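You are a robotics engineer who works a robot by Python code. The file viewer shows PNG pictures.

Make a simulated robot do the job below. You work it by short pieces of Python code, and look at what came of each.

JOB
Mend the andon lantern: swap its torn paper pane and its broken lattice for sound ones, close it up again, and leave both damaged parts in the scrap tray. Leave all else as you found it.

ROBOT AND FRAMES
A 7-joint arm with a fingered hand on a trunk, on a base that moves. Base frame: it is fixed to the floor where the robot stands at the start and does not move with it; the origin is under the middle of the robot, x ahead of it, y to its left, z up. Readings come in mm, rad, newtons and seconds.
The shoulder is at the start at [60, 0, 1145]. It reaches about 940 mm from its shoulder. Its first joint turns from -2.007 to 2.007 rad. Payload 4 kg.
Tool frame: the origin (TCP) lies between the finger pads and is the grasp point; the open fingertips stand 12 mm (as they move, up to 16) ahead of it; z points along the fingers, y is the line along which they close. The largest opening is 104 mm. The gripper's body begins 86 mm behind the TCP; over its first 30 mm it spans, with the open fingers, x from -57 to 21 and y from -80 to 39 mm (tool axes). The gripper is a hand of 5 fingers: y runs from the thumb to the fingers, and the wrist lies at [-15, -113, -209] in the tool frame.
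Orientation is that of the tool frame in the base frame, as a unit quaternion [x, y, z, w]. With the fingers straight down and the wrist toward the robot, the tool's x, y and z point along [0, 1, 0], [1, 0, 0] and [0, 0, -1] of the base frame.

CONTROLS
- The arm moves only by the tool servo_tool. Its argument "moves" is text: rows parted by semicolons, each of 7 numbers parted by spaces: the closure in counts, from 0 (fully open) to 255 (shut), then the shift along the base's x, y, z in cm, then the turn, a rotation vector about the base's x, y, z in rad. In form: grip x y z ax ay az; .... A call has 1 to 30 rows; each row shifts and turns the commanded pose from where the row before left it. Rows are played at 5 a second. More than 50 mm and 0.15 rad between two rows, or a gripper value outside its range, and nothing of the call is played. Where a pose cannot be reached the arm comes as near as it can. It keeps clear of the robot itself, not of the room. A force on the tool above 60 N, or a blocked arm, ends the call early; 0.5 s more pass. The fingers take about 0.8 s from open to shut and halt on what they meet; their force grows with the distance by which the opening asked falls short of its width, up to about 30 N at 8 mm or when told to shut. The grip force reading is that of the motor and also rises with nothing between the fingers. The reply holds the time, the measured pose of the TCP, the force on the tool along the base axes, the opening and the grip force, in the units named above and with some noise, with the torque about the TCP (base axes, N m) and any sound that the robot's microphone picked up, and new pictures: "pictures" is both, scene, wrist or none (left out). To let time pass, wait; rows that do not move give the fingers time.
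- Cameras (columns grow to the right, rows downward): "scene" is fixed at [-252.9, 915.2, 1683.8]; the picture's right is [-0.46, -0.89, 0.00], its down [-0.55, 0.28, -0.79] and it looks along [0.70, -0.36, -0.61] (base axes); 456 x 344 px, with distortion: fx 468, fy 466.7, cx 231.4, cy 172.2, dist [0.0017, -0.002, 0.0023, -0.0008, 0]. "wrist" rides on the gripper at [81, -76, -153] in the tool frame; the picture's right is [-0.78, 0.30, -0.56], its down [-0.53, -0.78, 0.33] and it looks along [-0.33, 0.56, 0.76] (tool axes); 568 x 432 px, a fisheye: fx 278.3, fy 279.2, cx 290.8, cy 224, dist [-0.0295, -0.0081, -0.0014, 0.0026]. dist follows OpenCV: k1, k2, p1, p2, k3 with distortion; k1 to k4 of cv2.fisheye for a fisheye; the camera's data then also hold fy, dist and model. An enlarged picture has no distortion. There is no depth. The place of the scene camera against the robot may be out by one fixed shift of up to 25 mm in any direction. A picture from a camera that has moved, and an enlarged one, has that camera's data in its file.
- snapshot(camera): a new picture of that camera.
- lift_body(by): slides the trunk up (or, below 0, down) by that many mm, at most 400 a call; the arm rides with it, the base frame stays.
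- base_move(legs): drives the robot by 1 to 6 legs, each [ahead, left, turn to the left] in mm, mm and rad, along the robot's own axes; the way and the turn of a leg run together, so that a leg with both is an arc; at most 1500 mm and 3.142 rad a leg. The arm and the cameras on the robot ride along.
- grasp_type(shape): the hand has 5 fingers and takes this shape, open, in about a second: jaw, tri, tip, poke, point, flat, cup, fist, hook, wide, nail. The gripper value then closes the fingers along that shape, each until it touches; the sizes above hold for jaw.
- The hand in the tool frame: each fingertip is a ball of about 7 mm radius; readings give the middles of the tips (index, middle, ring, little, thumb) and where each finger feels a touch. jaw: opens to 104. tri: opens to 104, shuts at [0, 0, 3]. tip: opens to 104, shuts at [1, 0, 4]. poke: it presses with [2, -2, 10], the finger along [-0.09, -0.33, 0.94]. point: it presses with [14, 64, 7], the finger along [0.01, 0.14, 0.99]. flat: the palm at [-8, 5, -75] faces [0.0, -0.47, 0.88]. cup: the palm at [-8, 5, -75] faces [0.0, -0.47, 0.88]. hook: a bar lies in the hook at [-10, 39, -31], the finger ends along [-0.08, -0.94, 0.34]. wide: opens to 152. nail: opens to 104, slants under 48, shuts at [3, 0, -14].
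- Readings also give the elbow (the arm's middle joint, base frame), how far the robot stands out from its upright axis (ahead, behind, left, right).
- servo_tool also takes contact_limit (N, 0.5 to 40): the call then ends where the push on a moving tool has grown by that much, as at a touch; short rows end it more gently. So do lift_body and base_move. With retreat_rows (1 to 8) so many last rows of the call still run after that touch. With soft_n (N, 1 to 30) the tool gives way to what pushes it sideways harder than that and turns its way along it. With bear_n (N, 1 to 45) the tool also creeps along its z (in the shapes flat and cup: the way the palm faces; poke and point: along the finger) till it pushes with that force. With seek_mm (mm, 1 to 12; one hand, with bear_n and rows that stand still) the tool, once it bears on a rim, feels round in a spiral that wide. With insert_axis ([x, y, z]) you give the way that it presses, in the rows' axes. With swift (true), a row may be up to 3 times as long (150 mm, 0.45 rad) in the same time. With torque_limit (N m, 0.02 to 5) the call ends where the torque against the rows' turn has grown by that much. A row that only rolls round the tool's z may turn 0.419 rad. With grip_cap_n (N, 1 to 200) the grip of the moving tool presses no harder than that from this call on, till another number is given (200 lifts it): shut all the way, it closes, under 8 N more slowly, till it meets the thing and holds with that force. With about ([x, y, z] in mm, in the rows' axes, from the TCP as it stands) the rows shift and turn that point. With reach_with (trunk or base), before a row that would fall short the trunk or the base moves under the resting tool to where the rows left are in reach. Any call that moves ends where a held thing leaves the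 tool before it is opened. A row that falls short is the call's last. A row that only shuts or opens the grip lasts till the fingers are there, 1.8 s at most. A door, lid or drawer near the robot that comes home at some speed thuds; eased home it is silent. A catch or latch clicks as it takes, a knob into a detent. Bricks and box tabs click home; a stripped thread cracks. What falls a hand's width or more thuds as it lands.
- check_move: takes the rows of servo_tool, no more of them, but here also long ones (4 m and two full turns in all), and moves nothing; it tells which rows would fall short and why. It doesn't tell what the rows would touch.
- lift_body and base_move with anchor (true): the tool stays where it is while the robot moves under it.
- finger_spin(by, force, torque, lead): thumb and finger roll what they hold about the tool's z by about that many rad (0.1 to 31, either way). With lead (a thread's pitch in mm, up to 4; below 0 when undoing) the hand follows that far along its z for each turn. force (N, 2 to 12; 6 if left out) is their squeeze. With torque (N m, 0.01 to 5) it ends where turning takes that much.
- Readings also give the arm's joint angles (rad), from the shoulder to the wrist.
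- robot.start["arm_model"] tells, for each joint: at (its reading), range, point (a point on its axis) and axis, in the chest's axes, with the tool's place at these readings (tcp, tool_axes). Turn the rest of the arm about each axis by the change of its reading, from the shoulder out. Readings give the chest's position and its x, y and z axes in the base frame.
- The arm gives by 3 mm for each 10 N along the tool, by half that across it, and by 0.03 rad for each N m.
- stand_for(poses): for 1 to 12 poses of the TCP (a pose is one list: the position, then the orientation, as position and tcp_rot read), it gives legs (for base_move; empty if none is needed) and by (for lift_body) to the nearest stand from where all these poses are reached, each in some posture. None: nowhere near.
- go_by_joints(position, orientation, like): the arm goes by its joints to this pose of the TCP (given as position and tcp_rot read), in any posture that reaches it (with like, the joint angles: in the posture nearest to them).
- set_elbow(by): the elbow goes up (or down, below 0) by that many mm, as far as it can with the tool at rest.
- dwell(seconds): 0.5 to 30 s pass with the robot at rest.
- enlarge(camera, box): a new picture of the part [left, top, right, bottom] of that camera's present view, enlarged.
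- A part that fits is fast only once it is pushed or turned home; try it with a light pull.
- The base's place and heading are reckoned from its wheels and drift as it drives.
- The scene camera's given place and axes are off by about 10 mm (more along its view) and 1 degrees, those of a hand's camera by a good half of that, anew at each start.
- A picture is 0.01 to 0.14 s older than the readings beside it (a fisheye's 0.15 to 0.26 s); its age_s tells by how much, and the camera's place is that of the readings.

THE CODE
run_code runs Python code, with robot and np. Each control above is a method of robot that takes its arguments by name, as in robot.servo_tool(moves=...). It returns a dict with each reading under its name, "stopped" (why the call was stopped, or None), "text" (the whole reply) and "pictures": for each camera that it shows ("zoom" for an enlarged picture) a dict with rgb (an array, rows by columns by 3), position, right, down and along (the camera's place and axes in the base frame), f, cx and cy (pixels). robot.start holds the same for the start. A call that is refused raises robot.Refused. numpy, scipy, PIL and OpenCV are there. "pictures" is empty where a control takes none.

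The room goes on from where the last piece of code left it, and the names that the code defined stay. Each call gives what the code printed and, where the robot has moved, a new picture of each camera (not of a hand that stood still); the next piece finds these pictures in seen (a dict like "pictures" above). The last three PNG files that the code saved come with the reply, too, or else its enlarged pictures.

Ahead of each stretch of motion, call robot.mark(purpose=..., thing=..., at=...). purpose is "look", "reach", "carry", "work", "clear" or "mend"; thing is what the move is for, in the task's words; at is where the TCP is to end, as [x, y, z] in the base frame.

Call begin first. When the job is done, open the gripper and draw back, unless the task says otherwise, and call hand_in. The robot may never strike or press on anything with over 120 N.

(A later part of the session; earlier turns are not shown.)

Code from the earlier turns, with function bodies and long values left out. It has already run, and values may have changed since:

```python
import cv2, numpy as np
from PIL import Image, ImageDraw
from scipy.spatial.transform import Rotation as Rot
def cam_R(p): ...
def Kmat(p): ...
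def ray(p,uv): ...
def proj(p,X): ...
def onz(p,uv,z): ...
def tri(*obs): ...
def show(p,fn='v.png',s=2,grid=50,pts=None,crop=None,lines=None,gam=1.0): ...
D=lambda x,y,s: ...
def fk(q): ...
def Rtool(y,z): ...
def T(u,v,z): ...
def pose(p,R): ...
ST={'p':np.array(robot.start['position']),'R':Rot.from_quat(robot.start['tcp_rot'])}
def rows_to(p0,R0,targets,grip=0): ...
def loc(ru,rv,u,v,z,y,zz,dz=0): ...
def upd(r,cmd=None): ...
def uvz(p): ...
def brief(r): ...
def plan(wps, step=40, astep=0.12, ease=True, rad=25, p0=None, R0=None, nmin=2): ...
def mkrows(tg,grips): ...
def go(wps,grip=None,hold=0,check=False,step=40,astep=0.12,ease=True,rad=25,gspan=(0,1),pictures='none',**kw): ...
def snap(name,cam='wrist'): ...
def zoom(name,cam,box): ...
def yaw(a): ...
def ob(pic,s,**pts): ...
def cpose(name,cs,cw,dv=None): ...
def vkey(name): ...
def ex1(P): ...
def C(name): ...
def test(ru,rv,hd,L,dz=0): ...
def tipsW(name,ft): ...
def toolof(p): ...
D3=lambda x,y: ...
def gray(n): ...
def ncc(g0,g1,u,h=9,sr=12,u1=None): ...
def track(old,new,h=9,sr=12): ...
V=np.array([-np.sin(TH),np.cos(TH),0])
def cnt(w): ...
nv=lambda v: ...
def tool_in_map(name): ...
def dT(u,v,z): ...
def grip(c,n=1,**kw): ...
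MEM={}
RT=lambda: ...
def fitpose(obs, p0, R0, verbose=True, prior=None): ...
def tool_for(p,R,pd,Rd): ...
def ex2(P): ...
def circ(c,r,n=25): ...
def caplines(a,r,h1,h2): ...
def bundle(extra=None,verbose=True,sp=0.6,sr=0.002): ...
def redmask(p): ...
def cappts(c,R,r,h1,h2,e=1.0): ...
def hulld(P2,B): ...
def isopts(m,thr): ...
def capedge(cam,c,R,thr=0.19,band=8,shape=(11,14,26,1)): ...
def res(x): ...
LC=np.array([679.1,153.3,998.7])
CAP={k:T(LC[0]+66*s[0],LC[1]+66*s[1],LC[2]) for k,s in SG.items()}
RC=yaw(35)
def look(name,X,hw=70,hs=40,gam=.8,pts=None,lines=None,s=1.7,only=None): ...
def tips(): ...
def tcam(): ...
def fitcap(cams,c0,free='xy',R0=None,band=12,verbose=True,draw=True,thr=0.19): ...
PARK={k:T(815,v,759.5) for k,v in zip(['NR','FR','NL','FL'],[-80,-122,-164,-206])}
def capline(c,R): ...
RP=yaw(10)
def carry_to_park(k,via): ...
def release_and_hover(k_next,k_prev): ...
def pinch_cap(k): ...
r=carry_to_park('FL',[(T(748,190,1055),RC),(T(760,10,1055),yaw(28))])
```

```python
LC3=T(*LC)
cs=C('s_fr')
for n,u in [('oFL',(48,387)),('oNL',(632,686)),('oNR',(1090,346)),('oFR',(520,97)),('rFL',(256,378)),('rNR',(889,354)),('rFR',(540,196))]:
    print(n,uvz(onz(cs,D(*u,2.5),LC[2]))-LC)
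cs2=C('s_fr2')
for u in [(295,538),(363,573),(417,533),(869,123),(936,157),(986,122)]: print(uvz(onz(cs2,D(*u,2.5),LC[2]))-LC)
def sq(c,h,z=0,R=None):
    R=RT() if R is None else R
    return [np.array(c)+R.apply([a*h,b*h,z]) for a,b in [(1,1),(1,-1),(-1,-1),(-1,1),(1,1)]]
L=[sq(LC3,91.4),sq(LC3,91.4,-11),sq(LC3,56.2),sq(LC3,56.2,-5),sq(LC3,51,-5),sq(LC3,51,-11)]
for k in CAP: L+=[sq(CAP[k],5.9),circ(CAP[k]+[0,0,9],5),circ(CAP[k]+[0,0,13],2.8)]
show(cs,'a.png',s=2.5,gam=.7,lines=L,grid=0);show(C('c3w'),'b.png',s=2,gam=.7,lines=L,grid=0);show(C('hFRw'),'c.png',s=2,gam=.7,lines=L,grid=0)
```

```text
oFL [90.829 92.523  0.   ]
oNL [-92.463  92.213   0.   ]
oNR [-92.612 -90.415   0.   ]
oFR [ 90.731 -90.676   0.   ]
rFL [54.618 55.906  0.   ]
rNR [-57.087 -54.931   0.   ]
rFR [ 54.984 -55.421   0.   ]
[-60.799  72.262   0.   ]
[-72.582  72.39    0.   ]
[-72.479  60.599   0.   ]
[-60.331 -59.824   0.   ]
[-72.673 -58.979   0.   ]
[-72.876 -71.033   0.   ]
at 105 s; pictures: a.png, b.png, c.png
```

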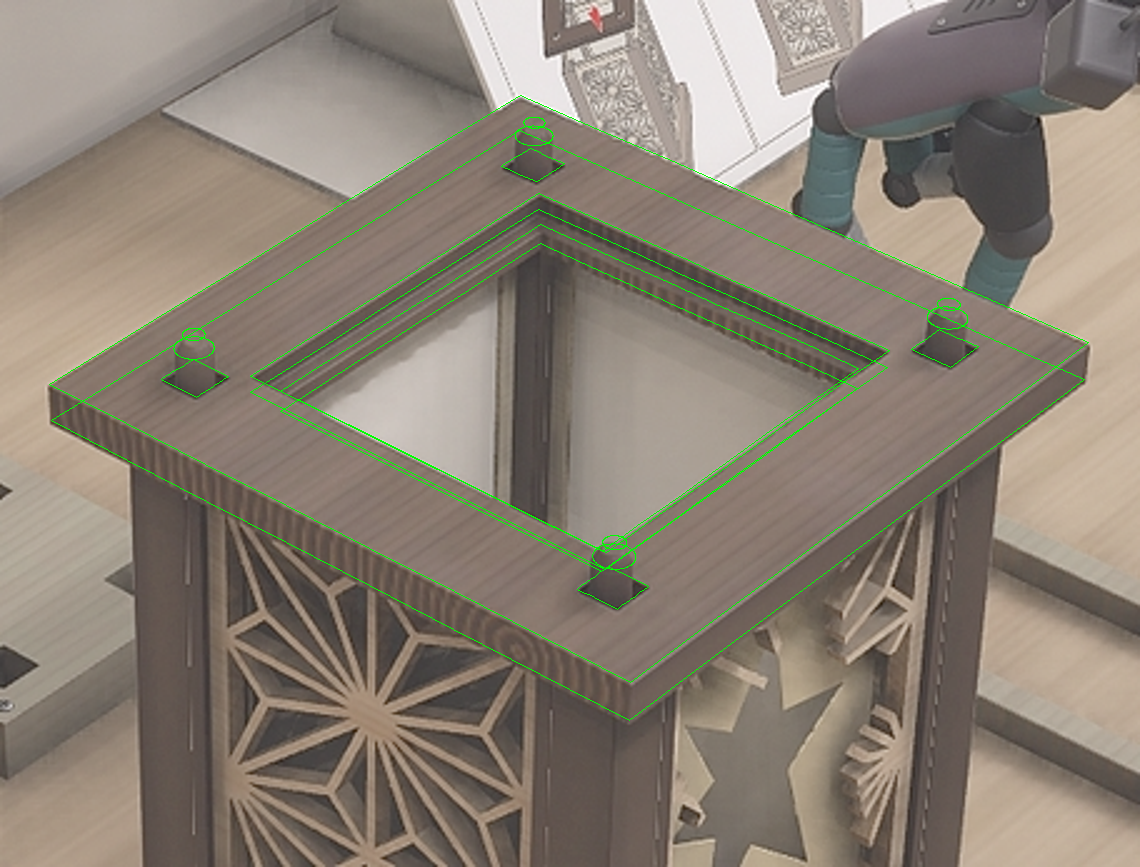

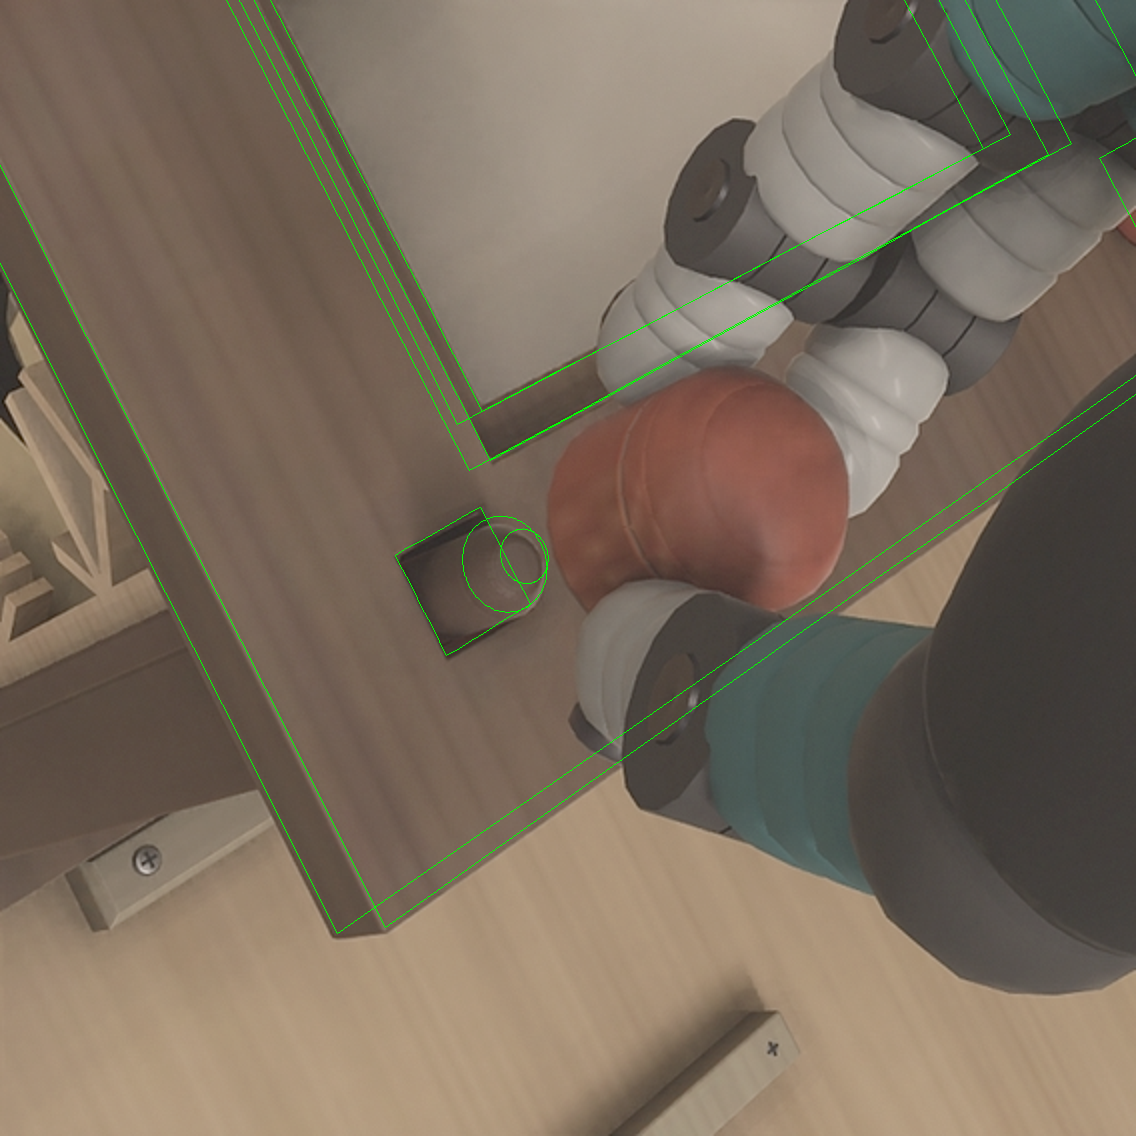

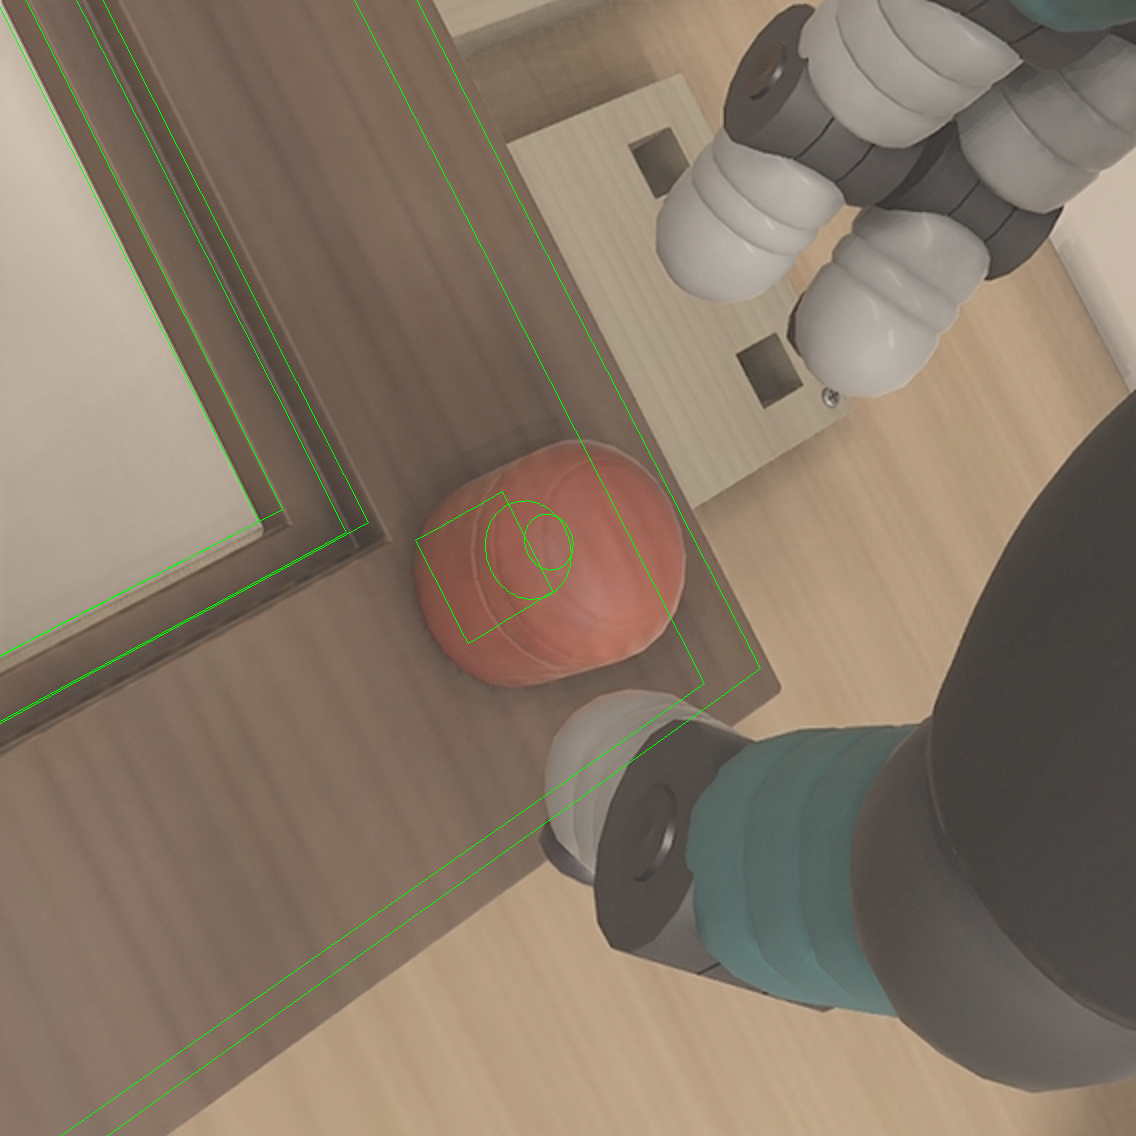

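```python
robot.mark(purpose='clear',thing='cap on the table',at=list(ST['cp']+[0,0,40]))
grip(cnt(37),1)
R0=yaw(0)
GF=T(LC[0]-71.25,LC[1],995.7)
robot.mark(purpose='reach',thing='top frame of the lantern',at=list(GF))
W=[(dT(0,0,70),RP),(T(760,-120,950),yaw(5)),(T(640,-10,1062),R0),(GF+[0,0,62],R0),(GF+[0,0,26],R0)]
r=go(W,check=True);assert 'every row' in r['text']
r=go(W,rad=40,hold=3,grip=cnt(62),gspan=(0.25,0.7));print(r['fingertips'])
L=[sq(LC3,91.5),sq(LC3,91.5,-11),sq(LC3,56),sq(LC3,51,-5)]+[sq(CAP[k],6) for k in CAP]
look('f1',GF+T(20,10,10),hw=150,hs=55,lines=L,pts=tips(),s=2);print(uvz(tcam()[0]))
```

```text
t 106.3 stop None uvz [ 815.569 -206.74   771.7  ] err [ 0.128  0.06  -0.1  ] [0. 0. 0.] F [ 0.018 -0.538  0.5  ] Tq [ 0.012 -0.026  0.   ] w 38.7 ff 0.0 q [0.89, 1.433, 0.44, 0.874, 0.239, 0.531, -1.253] chest [114.9, 202.9, 1144.7]
{'mean force': [-0.1, 0.05, 0.37], "joints allow a turn about the tool's z of": [2.269, -0.524]}
[[8.8, 26.3, 4.4], [-8.7, 24.7, 3.3], [-24.8, -6.6, -55.6], [-36.9, -8.4, -62.0], [-0.3, -26.8, 3.0]]
18 rows: every row is in reach
t 111.5 stop None uvz [ 608.197  151.4   1021.4  ] err [ 0.347 -1.9   -0.3  ] [-0.01  -0.003 -0.003] F [-0.316  0.008  0.   ] Tq [-0.015  0.016 -0.01 ] w 60.3 ff 0.0 q [0.599, 0.087, 0.553, 2.342, -0.234, 0.08, 0.169] chest [114.1, 204.5, 1142.4]
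{'mean force': [0.16, -0.1, 0.06], "joints allow a turn about the tool's z of": [0.0, 0.0]}
[[9.4, 37.4, 3.5], [-7.8, 38.0, 3.8], [-24.8, -6.6, -55.6], [-35.6, -9.3, -61.2], [0.3, -39.1, 2.2]]
[ 607.967  151.616 1021.338]
at 112 s; pictures: scene, wrist, a.png, b.png
```

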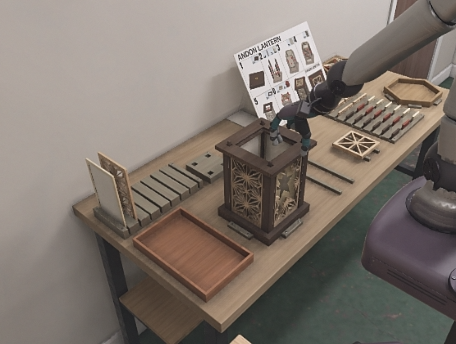

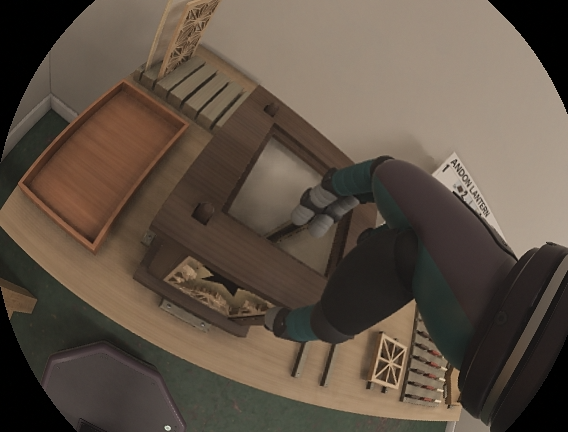

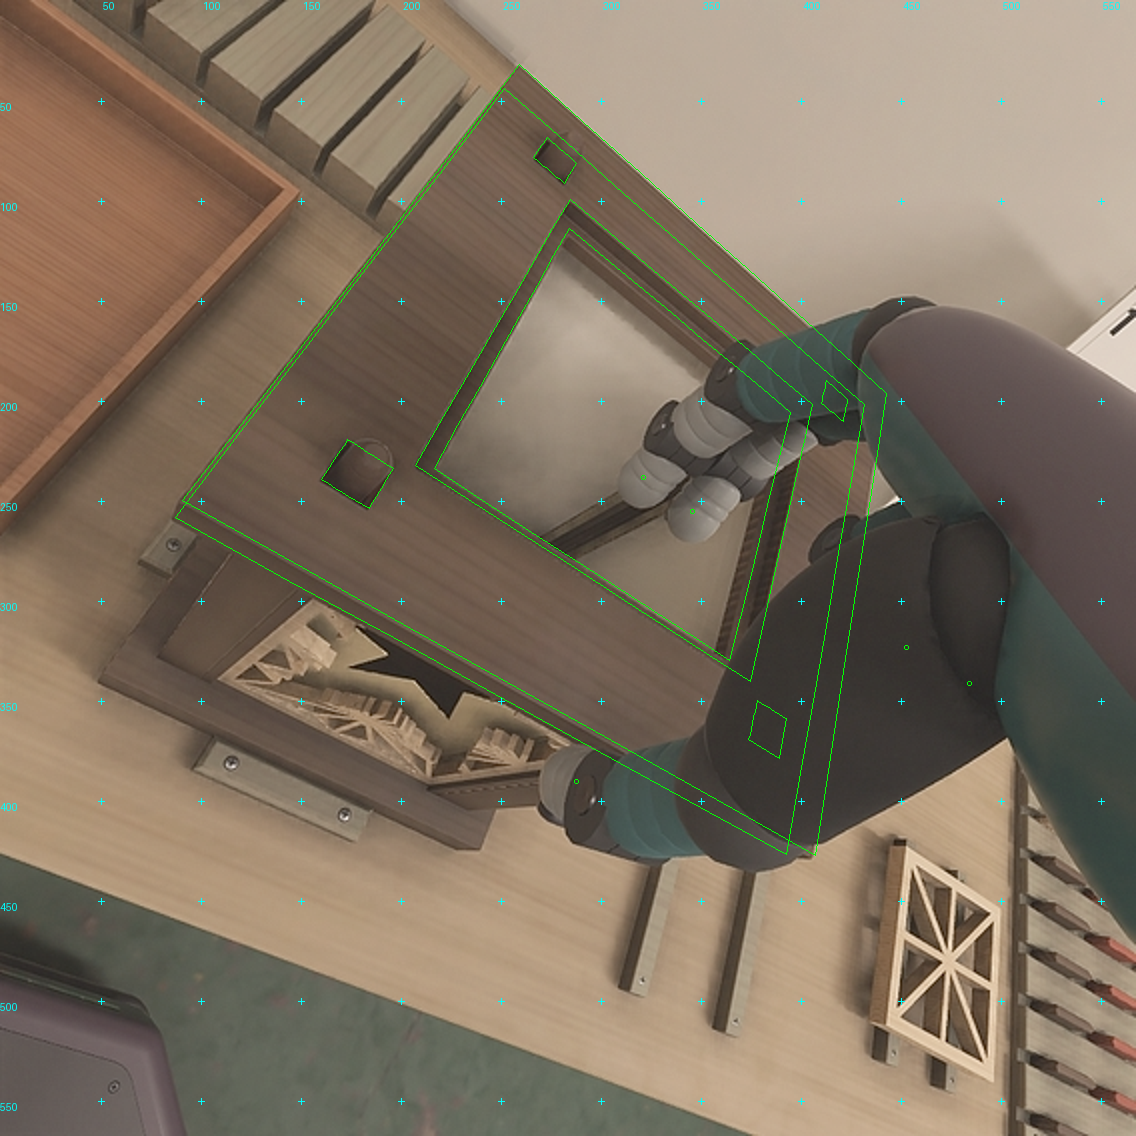

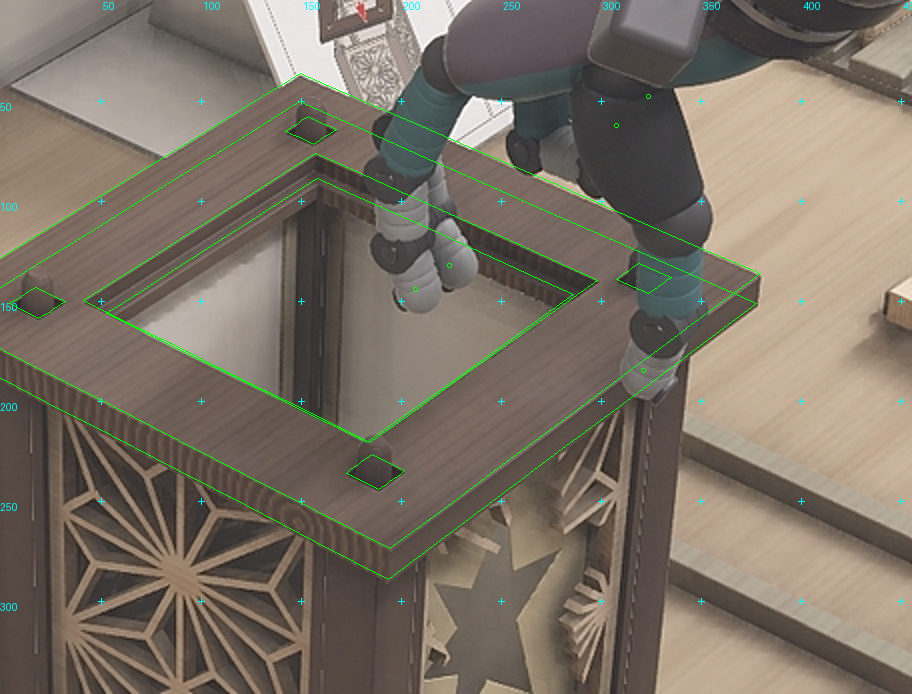

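```python
t,Rn=tcam()
d=GF+T(0.7,0,0)-t;print(uvz(d))
r=go([(ST['cp']+d*[1,1,0.4],R0),(ST['cp']+d,R0)],step=9,rad=5,grip=cnt(54));assert r['stopped'] is None
print(r['fingertips'],uvz(tcam()[0]))
r=grip(255,3,grip_cap_n=20)
print(uvz(tcam()[0]))
look('f2',GF+T(20,10,0),hw=150,hs=55,lines=L,pts=tips(),s=2)
```

```text
[  0.583   1.684 -25.638]
t 112.8 stop None uvz [607.565 155.244 996.   ] err [-0.868  0.26  -0.062] [-0.01  -0.003  0.002] F [-0.428  0.58  -0.1  ] Tq [-0.019  0.007 -0.02 ] w 53.3 ff 0.1 q [0.131, 0.159, 0.084, 2.363, -0.349, -0.028, 0.304] chest [114.2, 204.6, 1142.4]
{"joints allow a turn about the tool's z of": [0.0, 0.0]}
[[8.4, 34.7, 3.5], [-7.4, 34.3, 4.9], [-24.6, -7.6, -55.6], [-35.6, -9.3, -61.2], [-0.6, -34.9, 3.2]] [607.57  155.284 993.867]
t 114.6 stop None uvz [607.497 155.056 996.1  ] err [-0.936  0.072  0.038] [-0.01  -0.003 -0.004] F [0.46  0.684 1.   ] Tq [ 0.009 -0.003  0.   ] w 33.8 ff 20.1 q [0.127, 0.159, 0.079, 2.363, -0.349, -0.028, 0.302] chest [114.2, 204.6, 1142.4]
{'mean force': [0.01, 0.1, 0.01], 'touch': [[8.4, 20.4, 4.4], [-9.5, 19.9, 4.1], None, None, [0.0, -21.9, 3.0]], "joints allow a turn about the tool's z of": [0.0, 0.0]}
[[9.4, 24.4, 4.0], [-9.2, 22.9, 4.8], [-24.6, -7.5, -63.2], [-35.6, -8.2, -67.9], [-0.5, -26.5, 3.1]]
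[607.59  155.046 993.832]
at 115 s; pictures: scene, wrist, a.png, b.png
```

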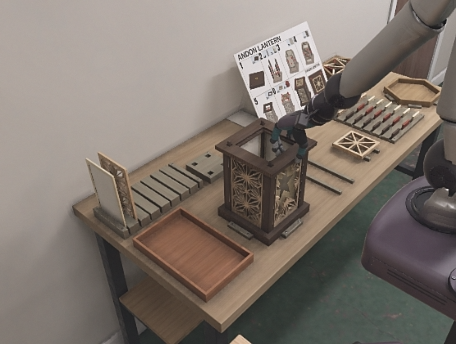

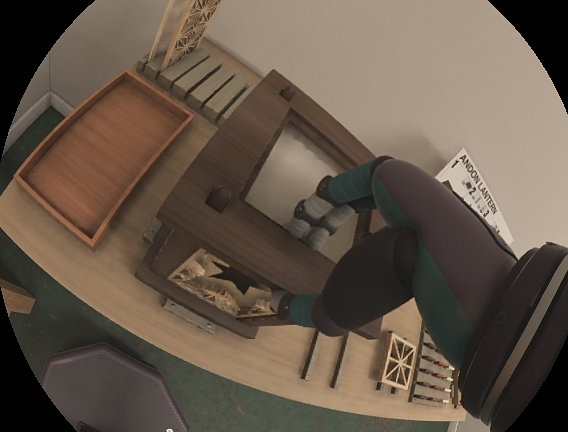

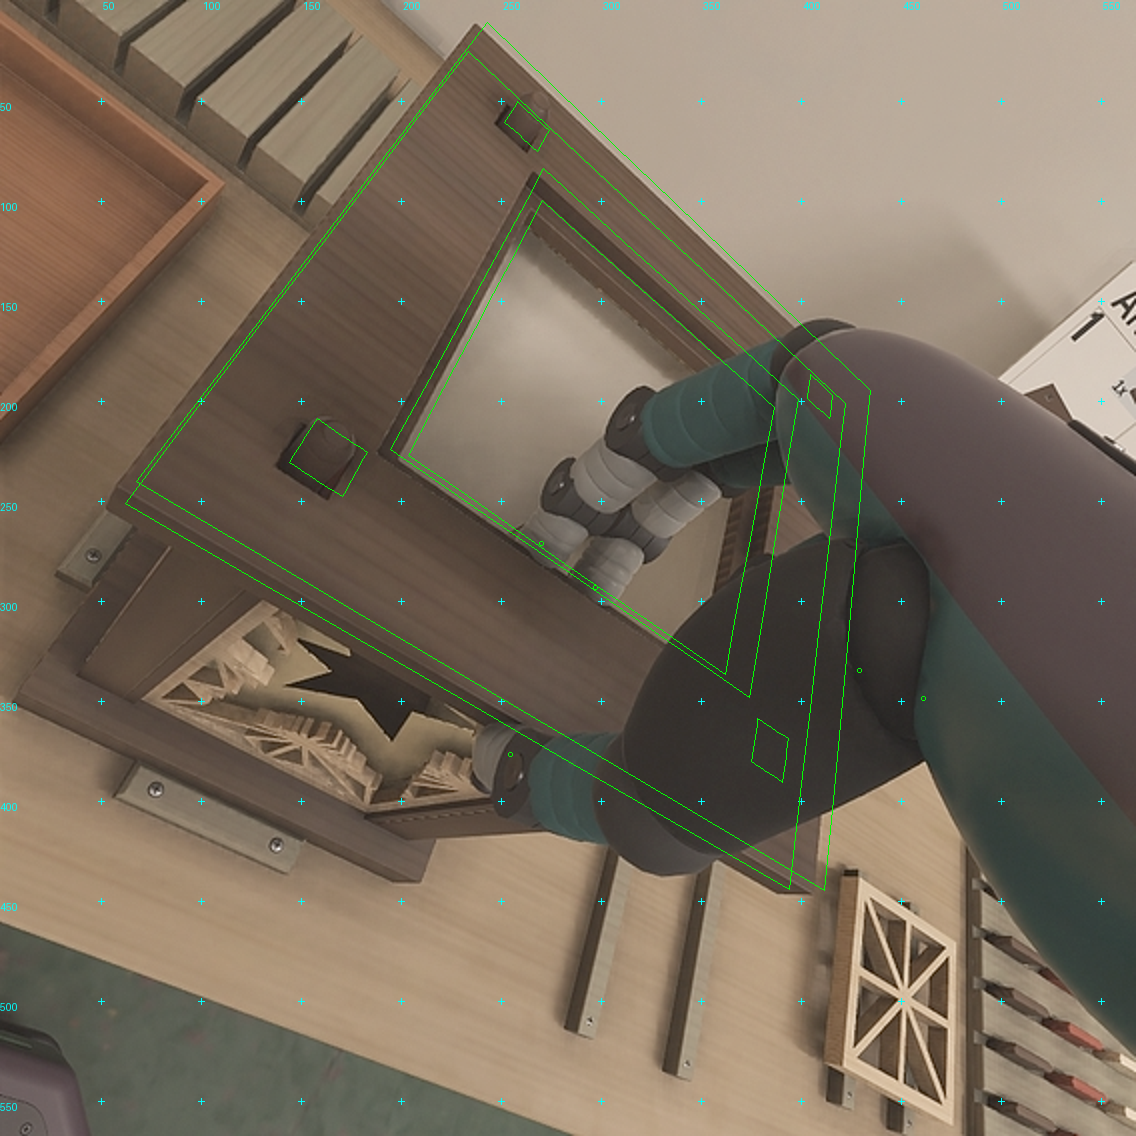

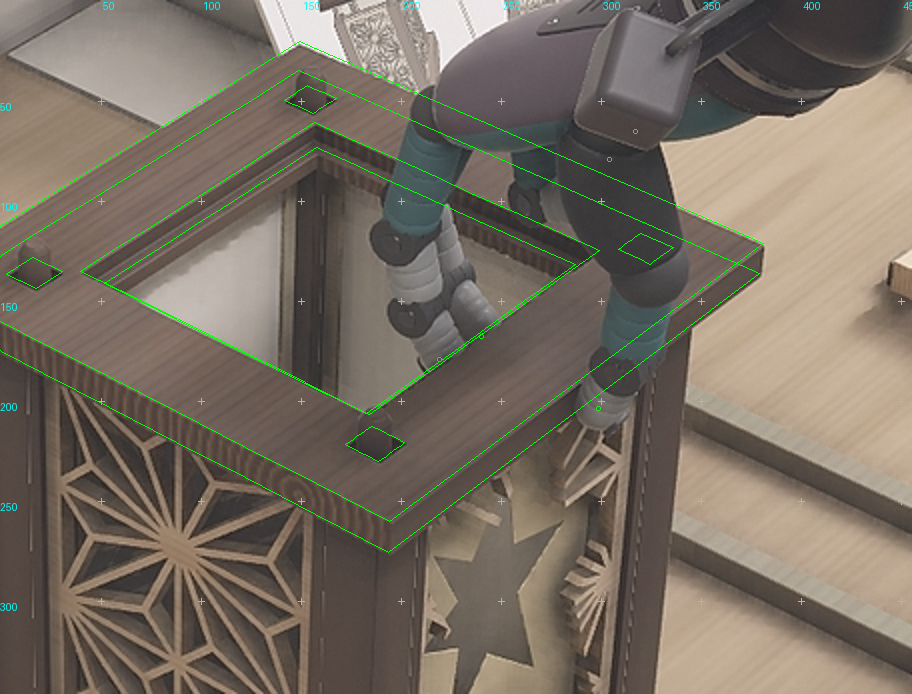

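```python
MEM['fr_pick']=(ST['cp'].copy(),ST['cR'],ST['p'].copy(),tcam())
robot.mark(purpose='carry',thing='top frame, to the rails',at=list(T(589,-95,780)))
r=go([(dT(0,0,9),R0)],step=3,ease=False,contact_limit=6,hold=2);print(r['fingertips'])
look('f3',GF+T(20,10,0),hw=150,only='w',lines=L,s=2)
zoom('f3s','scene',[210,108,322,192]);show(C('f3s'),'b.png',s=2.5,gam=.7,lines=[sq(LC3,91.5,9)])
```

```text
t 115.8 stop None uvz [ 607.768  155.808 1003.9  ] err [-0.665  0.824 -1.162] [-0.01  -0.    -0.001] F [ 0.413 -1.212 -1.7  ] Tq [-0.016  0.102  0.   ] w 34.0 ff 19.6 q [0.239, 0.134, 0.197, 2.354, -0.356, 0.014, 0.305] chest [114.3, 204.6, 1142.4]
{'mean force': [-0.01, 0.14, -1.56], 'touch': [[8.8, 19.9, 3.5], [-9.2, 19.2, 4.9], None, None, [0.2, -22.3, 2.4]], "joints allow a turn about the tool's z of": [0.0, 0.0]}
[[9.4, 24.4, 4.0], [-9.0, 24.6, 4.7], [-24.5, -4.4, -65.0], [-37.5, -5.9, -69.2], [-0.5, -26.5, 3.1]]
at 116 s; pictures: scene, wrist, a.png, b.png
```

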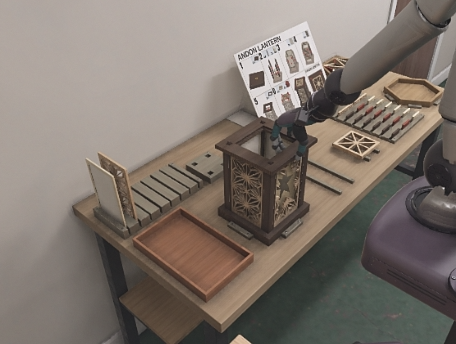

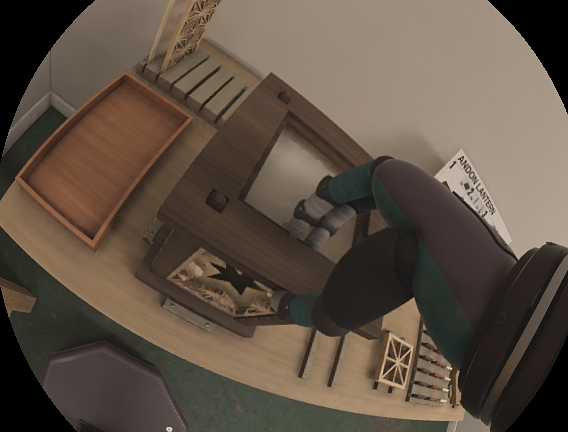

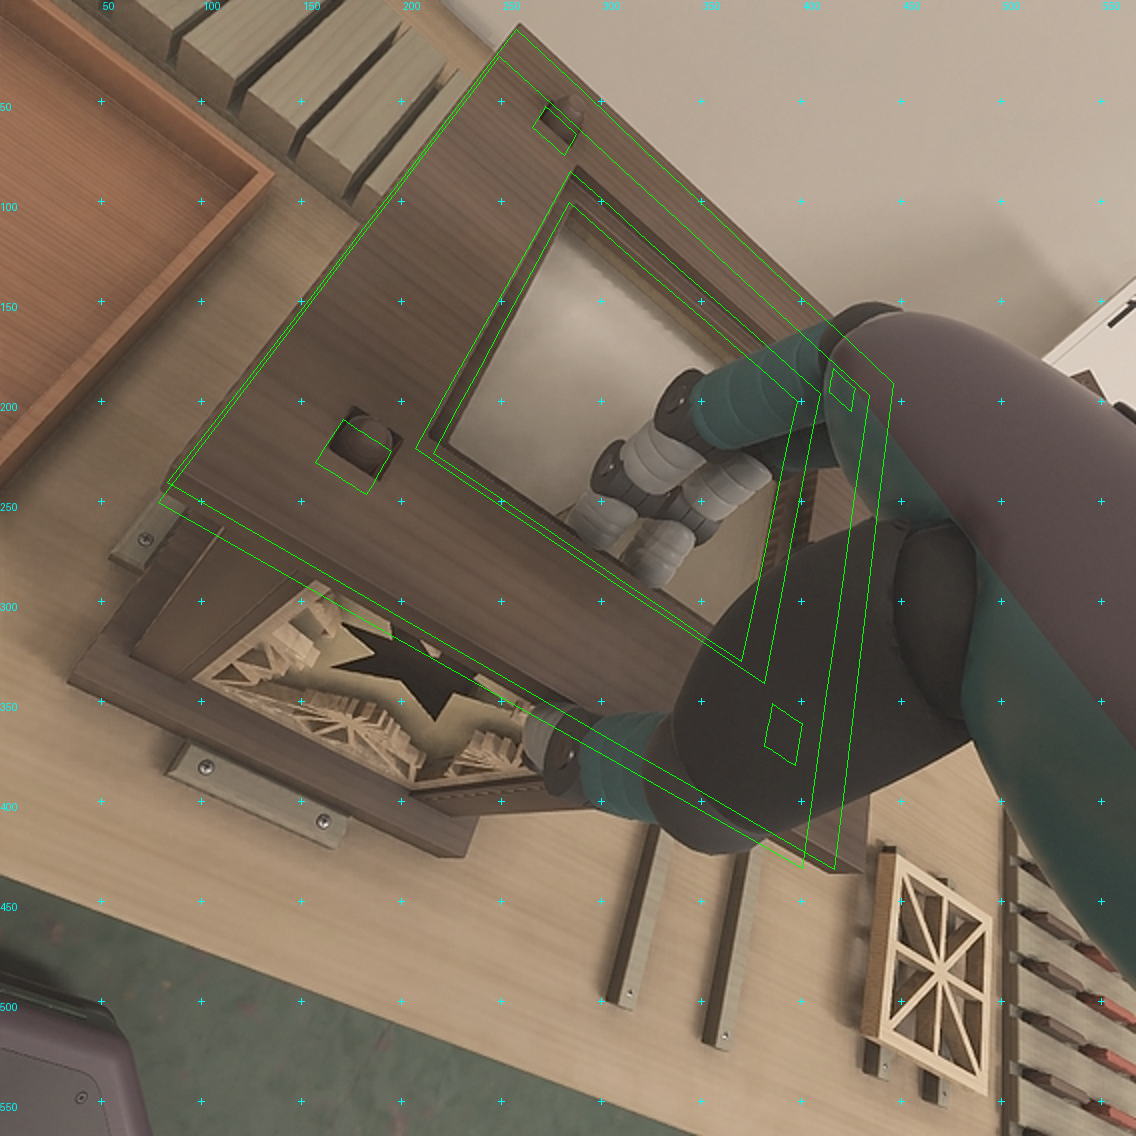

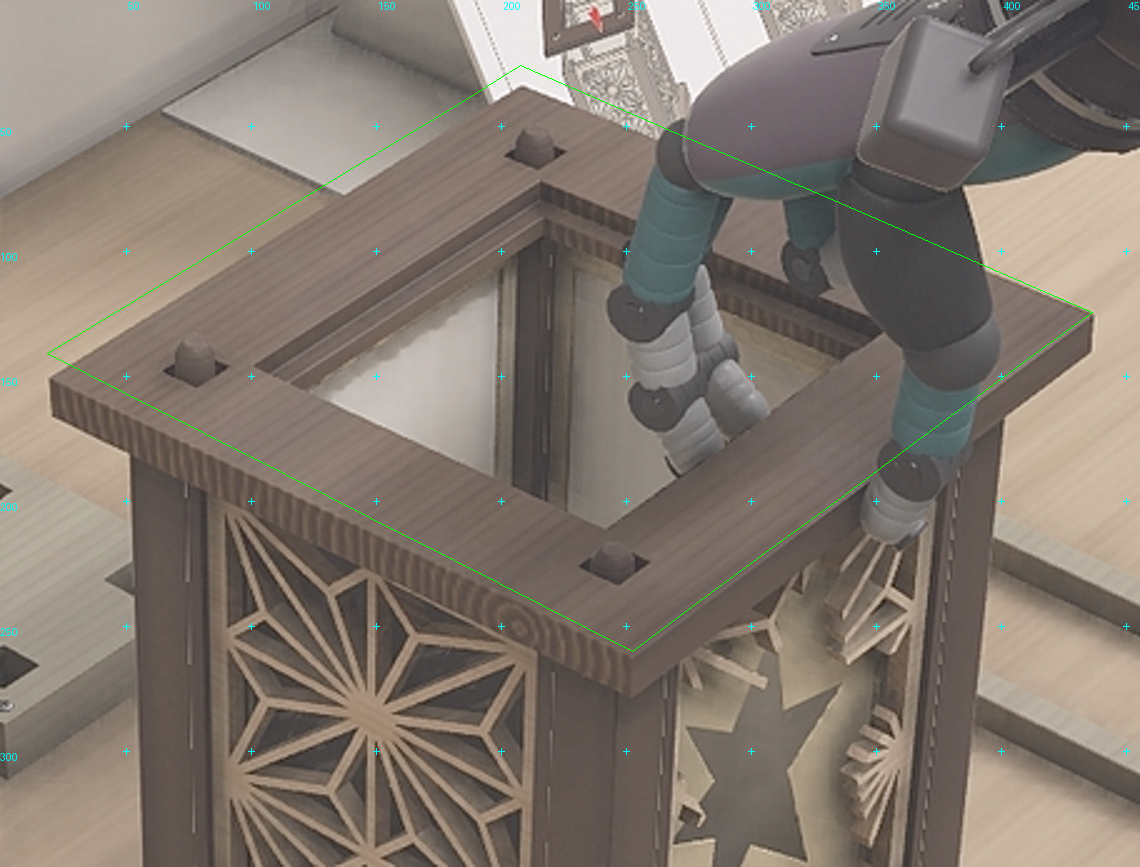

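```python
R1=Rot.from_rotvec(-V*np.radians(1.7))*R0
r=go([(dT(0,0,4),R1),(dT(0,-0.4,34),R1)],step=5,ease=False,rad=2,contact_limit=6,hold=2);print(r['fingertips'])
look('f4',GF+T(20,10,30),hw=150,only='w',s=2)
zoom('f4s','scene',[210,98,322,182]);show(C('f4s'),'b.png',s=2.5,gam=.7,lines=[sq(LC3,91.5,42)])
```

```text
t 117.8 stop None uvz [ 608.847  154.674 1039.1  ] err [0.414 0.091 0.038] [-0.009 -0.005 -0.004] F [ 0.285 -1.272 -1.8  ] Tq [-0.01  0.12 -0.04] w 34.0 ff 20.5 q [1.098, 0.033, 1.054, 2.347, -0.065, 0.101, 0.01] chest [114.1, 204.6, 1142.5]
{'mean force': [-0.16, 0.67, -1.41], 'touch': [[9.6, 20.0, 3.8], [-9.2, 20.5, 4.0], None, None, [-0.3, -21.5, 3.0]], "joints allow a turn about the tool's z of": [0.0, 0.0]}
[[9.4, 24.4, 4.0], [-9.0, 24.6, 4.7], [-24.5, -4.4, -65.0], [-37.5, -5.9, -69.2], [-0.5, -26.5, 3.1]]
at 118 s; pictures: scene, wrist, a.png, b.png
```

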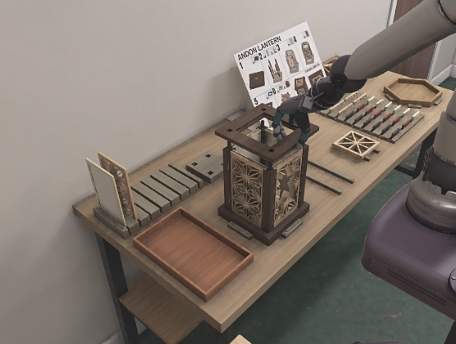

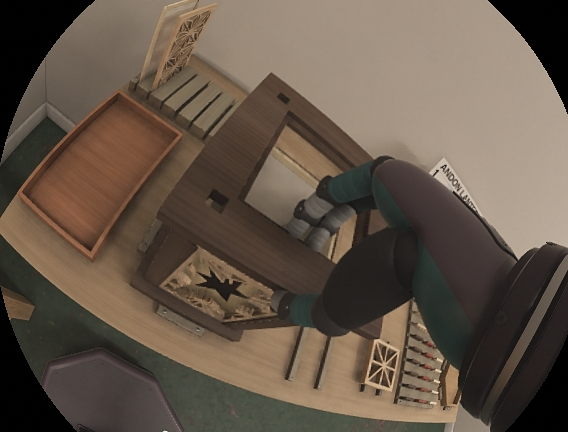

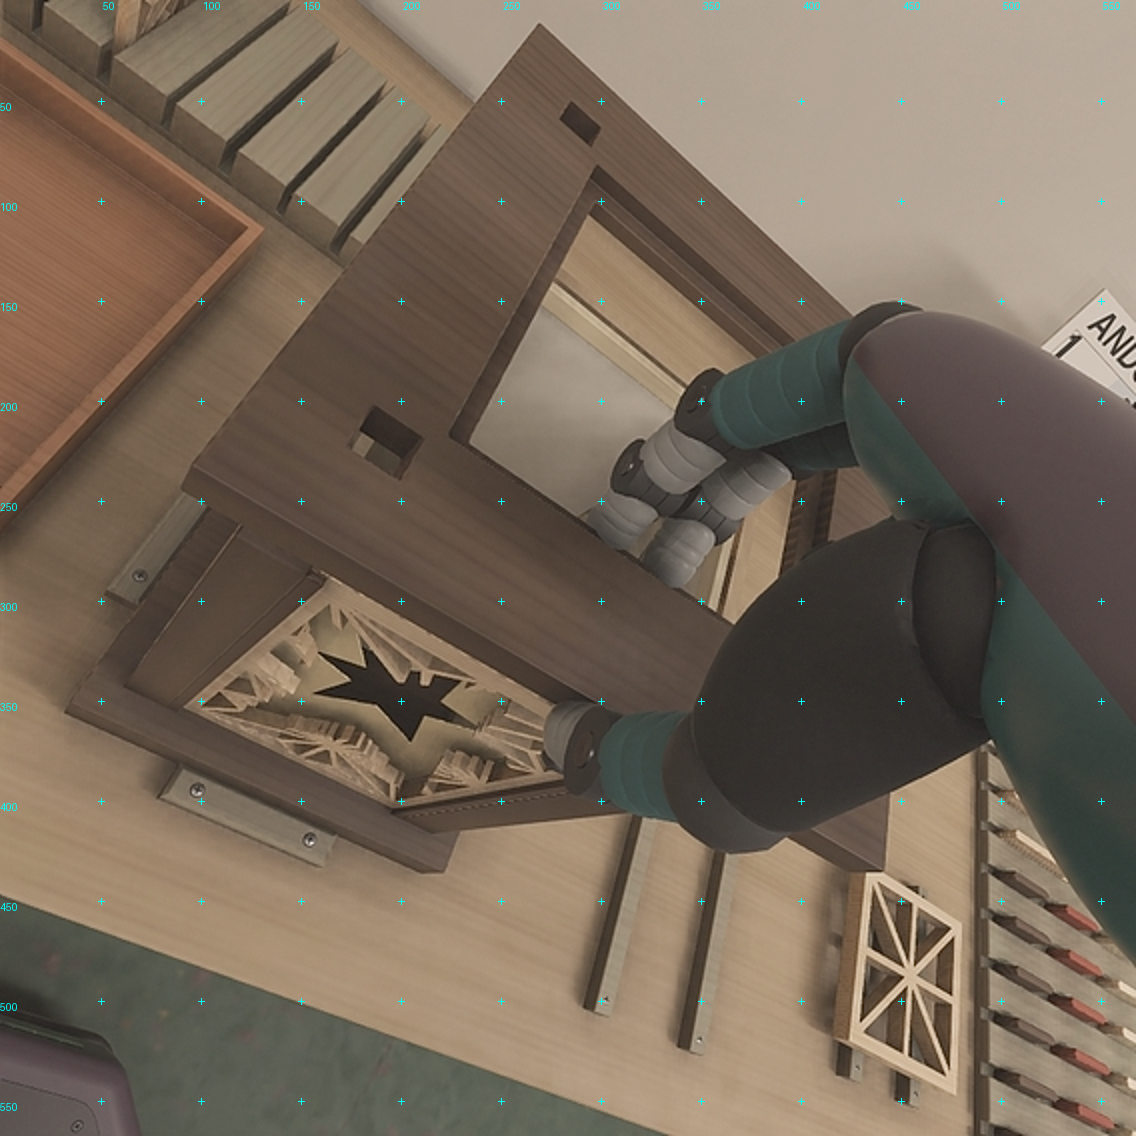

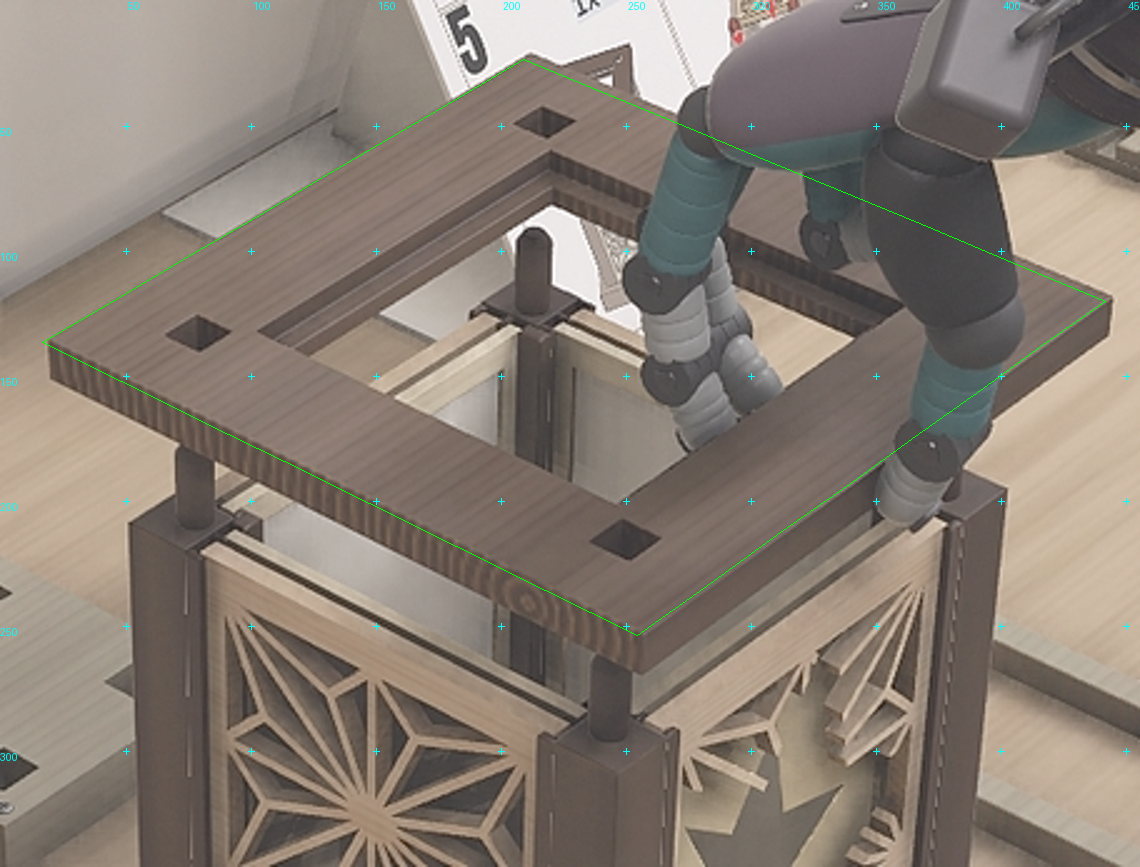

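```python
pf=T(592,-95,779.8)
W=[(T(606,110,1047),R1),(T(595,-85,1047),R1),(pf+[0,0,130],R1),(pf+[0,0,13],R1)]
r=go(W,check=True);assert 'every row' in r['text']
r=go(W,rad=45,step=32);assert r['stopped'] is None
r=go([(pf+[0,0,-4],R1)],step=3.5,ease=False,contact_limit=2.5,hold=0);print(r['fingertips'])
look('f5',pf+T(20,10,0),hw=170,only='w',s=2)
zoom('s_open','scene',[215,112,315,188]);show(C('s_open'),'b.png',s=2.5,gam=.7)
zoom('s_open2','scene',[252,135,318,185]);show(C('s_open2'),'c.png',s=2.5,gam=.7)
```

```text
15 rows: every row is in reach
t 122.6 stop None uvz [592.28  -95.792 793.2  ] err [ 0.28  -0.792  0.4  ] [-0.006 -0.002 -0.001] F [-0.674 -0.394 -1.4  ] Tq [0.029 0.138 0.04 ] w 34.1 ff 19.8 q [1.422, 1.14, 0.651, 1.991, -0.183, -0.188, -1.012] chest [114.6, 202.5, 1144.6]
{'touch': [[8.1, 20.0, 4.0], [-9.0, 20.2, 4.1], None, None, [-0.3, -22.3, 2.8]], "joints allow a turn about the tool's z of": [6.283, -3.316]}
t 124.4 stop stopped in row 5: the force on the tool changed by as much as was asked; the commanded pose now lies on the row's line, as far along as the tool got uvz [591.817 -95.306 779.9  ] err [0. 0. 0.] [0. 0. 0.] F [ 1.231 -0.125 -0.5  ] Tq [-0.008  0.067 -0.05 ] w 34.2 ff 19.8 q [1.417, 1.182, 0.637, 1.972, -0.201, -0.204, -1.019] chest [114.6, 202.5, 1144.6]
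{'touch': [[7.9, 20.3, 3.6], [-8.8, 19.7, 4.2], None, None, [-0.2, -22.0, 2.9]], "joints allow a turn about the tool's z of": [6.283, -3.316], 'stopped in row 5': "the force on the tool changed by as much as was asked; the commanded pose now lies on the row's line, as far along as the tool got"}
[[8.2, 23.9, 3.8], [-8.9, 23.2, 4.5], [-24.9, -6.0, -66.6], [-36.9, -5.1, -70.4], [0.3, -26.9, 3.2]]
at 124 s; pictures: scene, wrist, a.png, b.png, c.png
```

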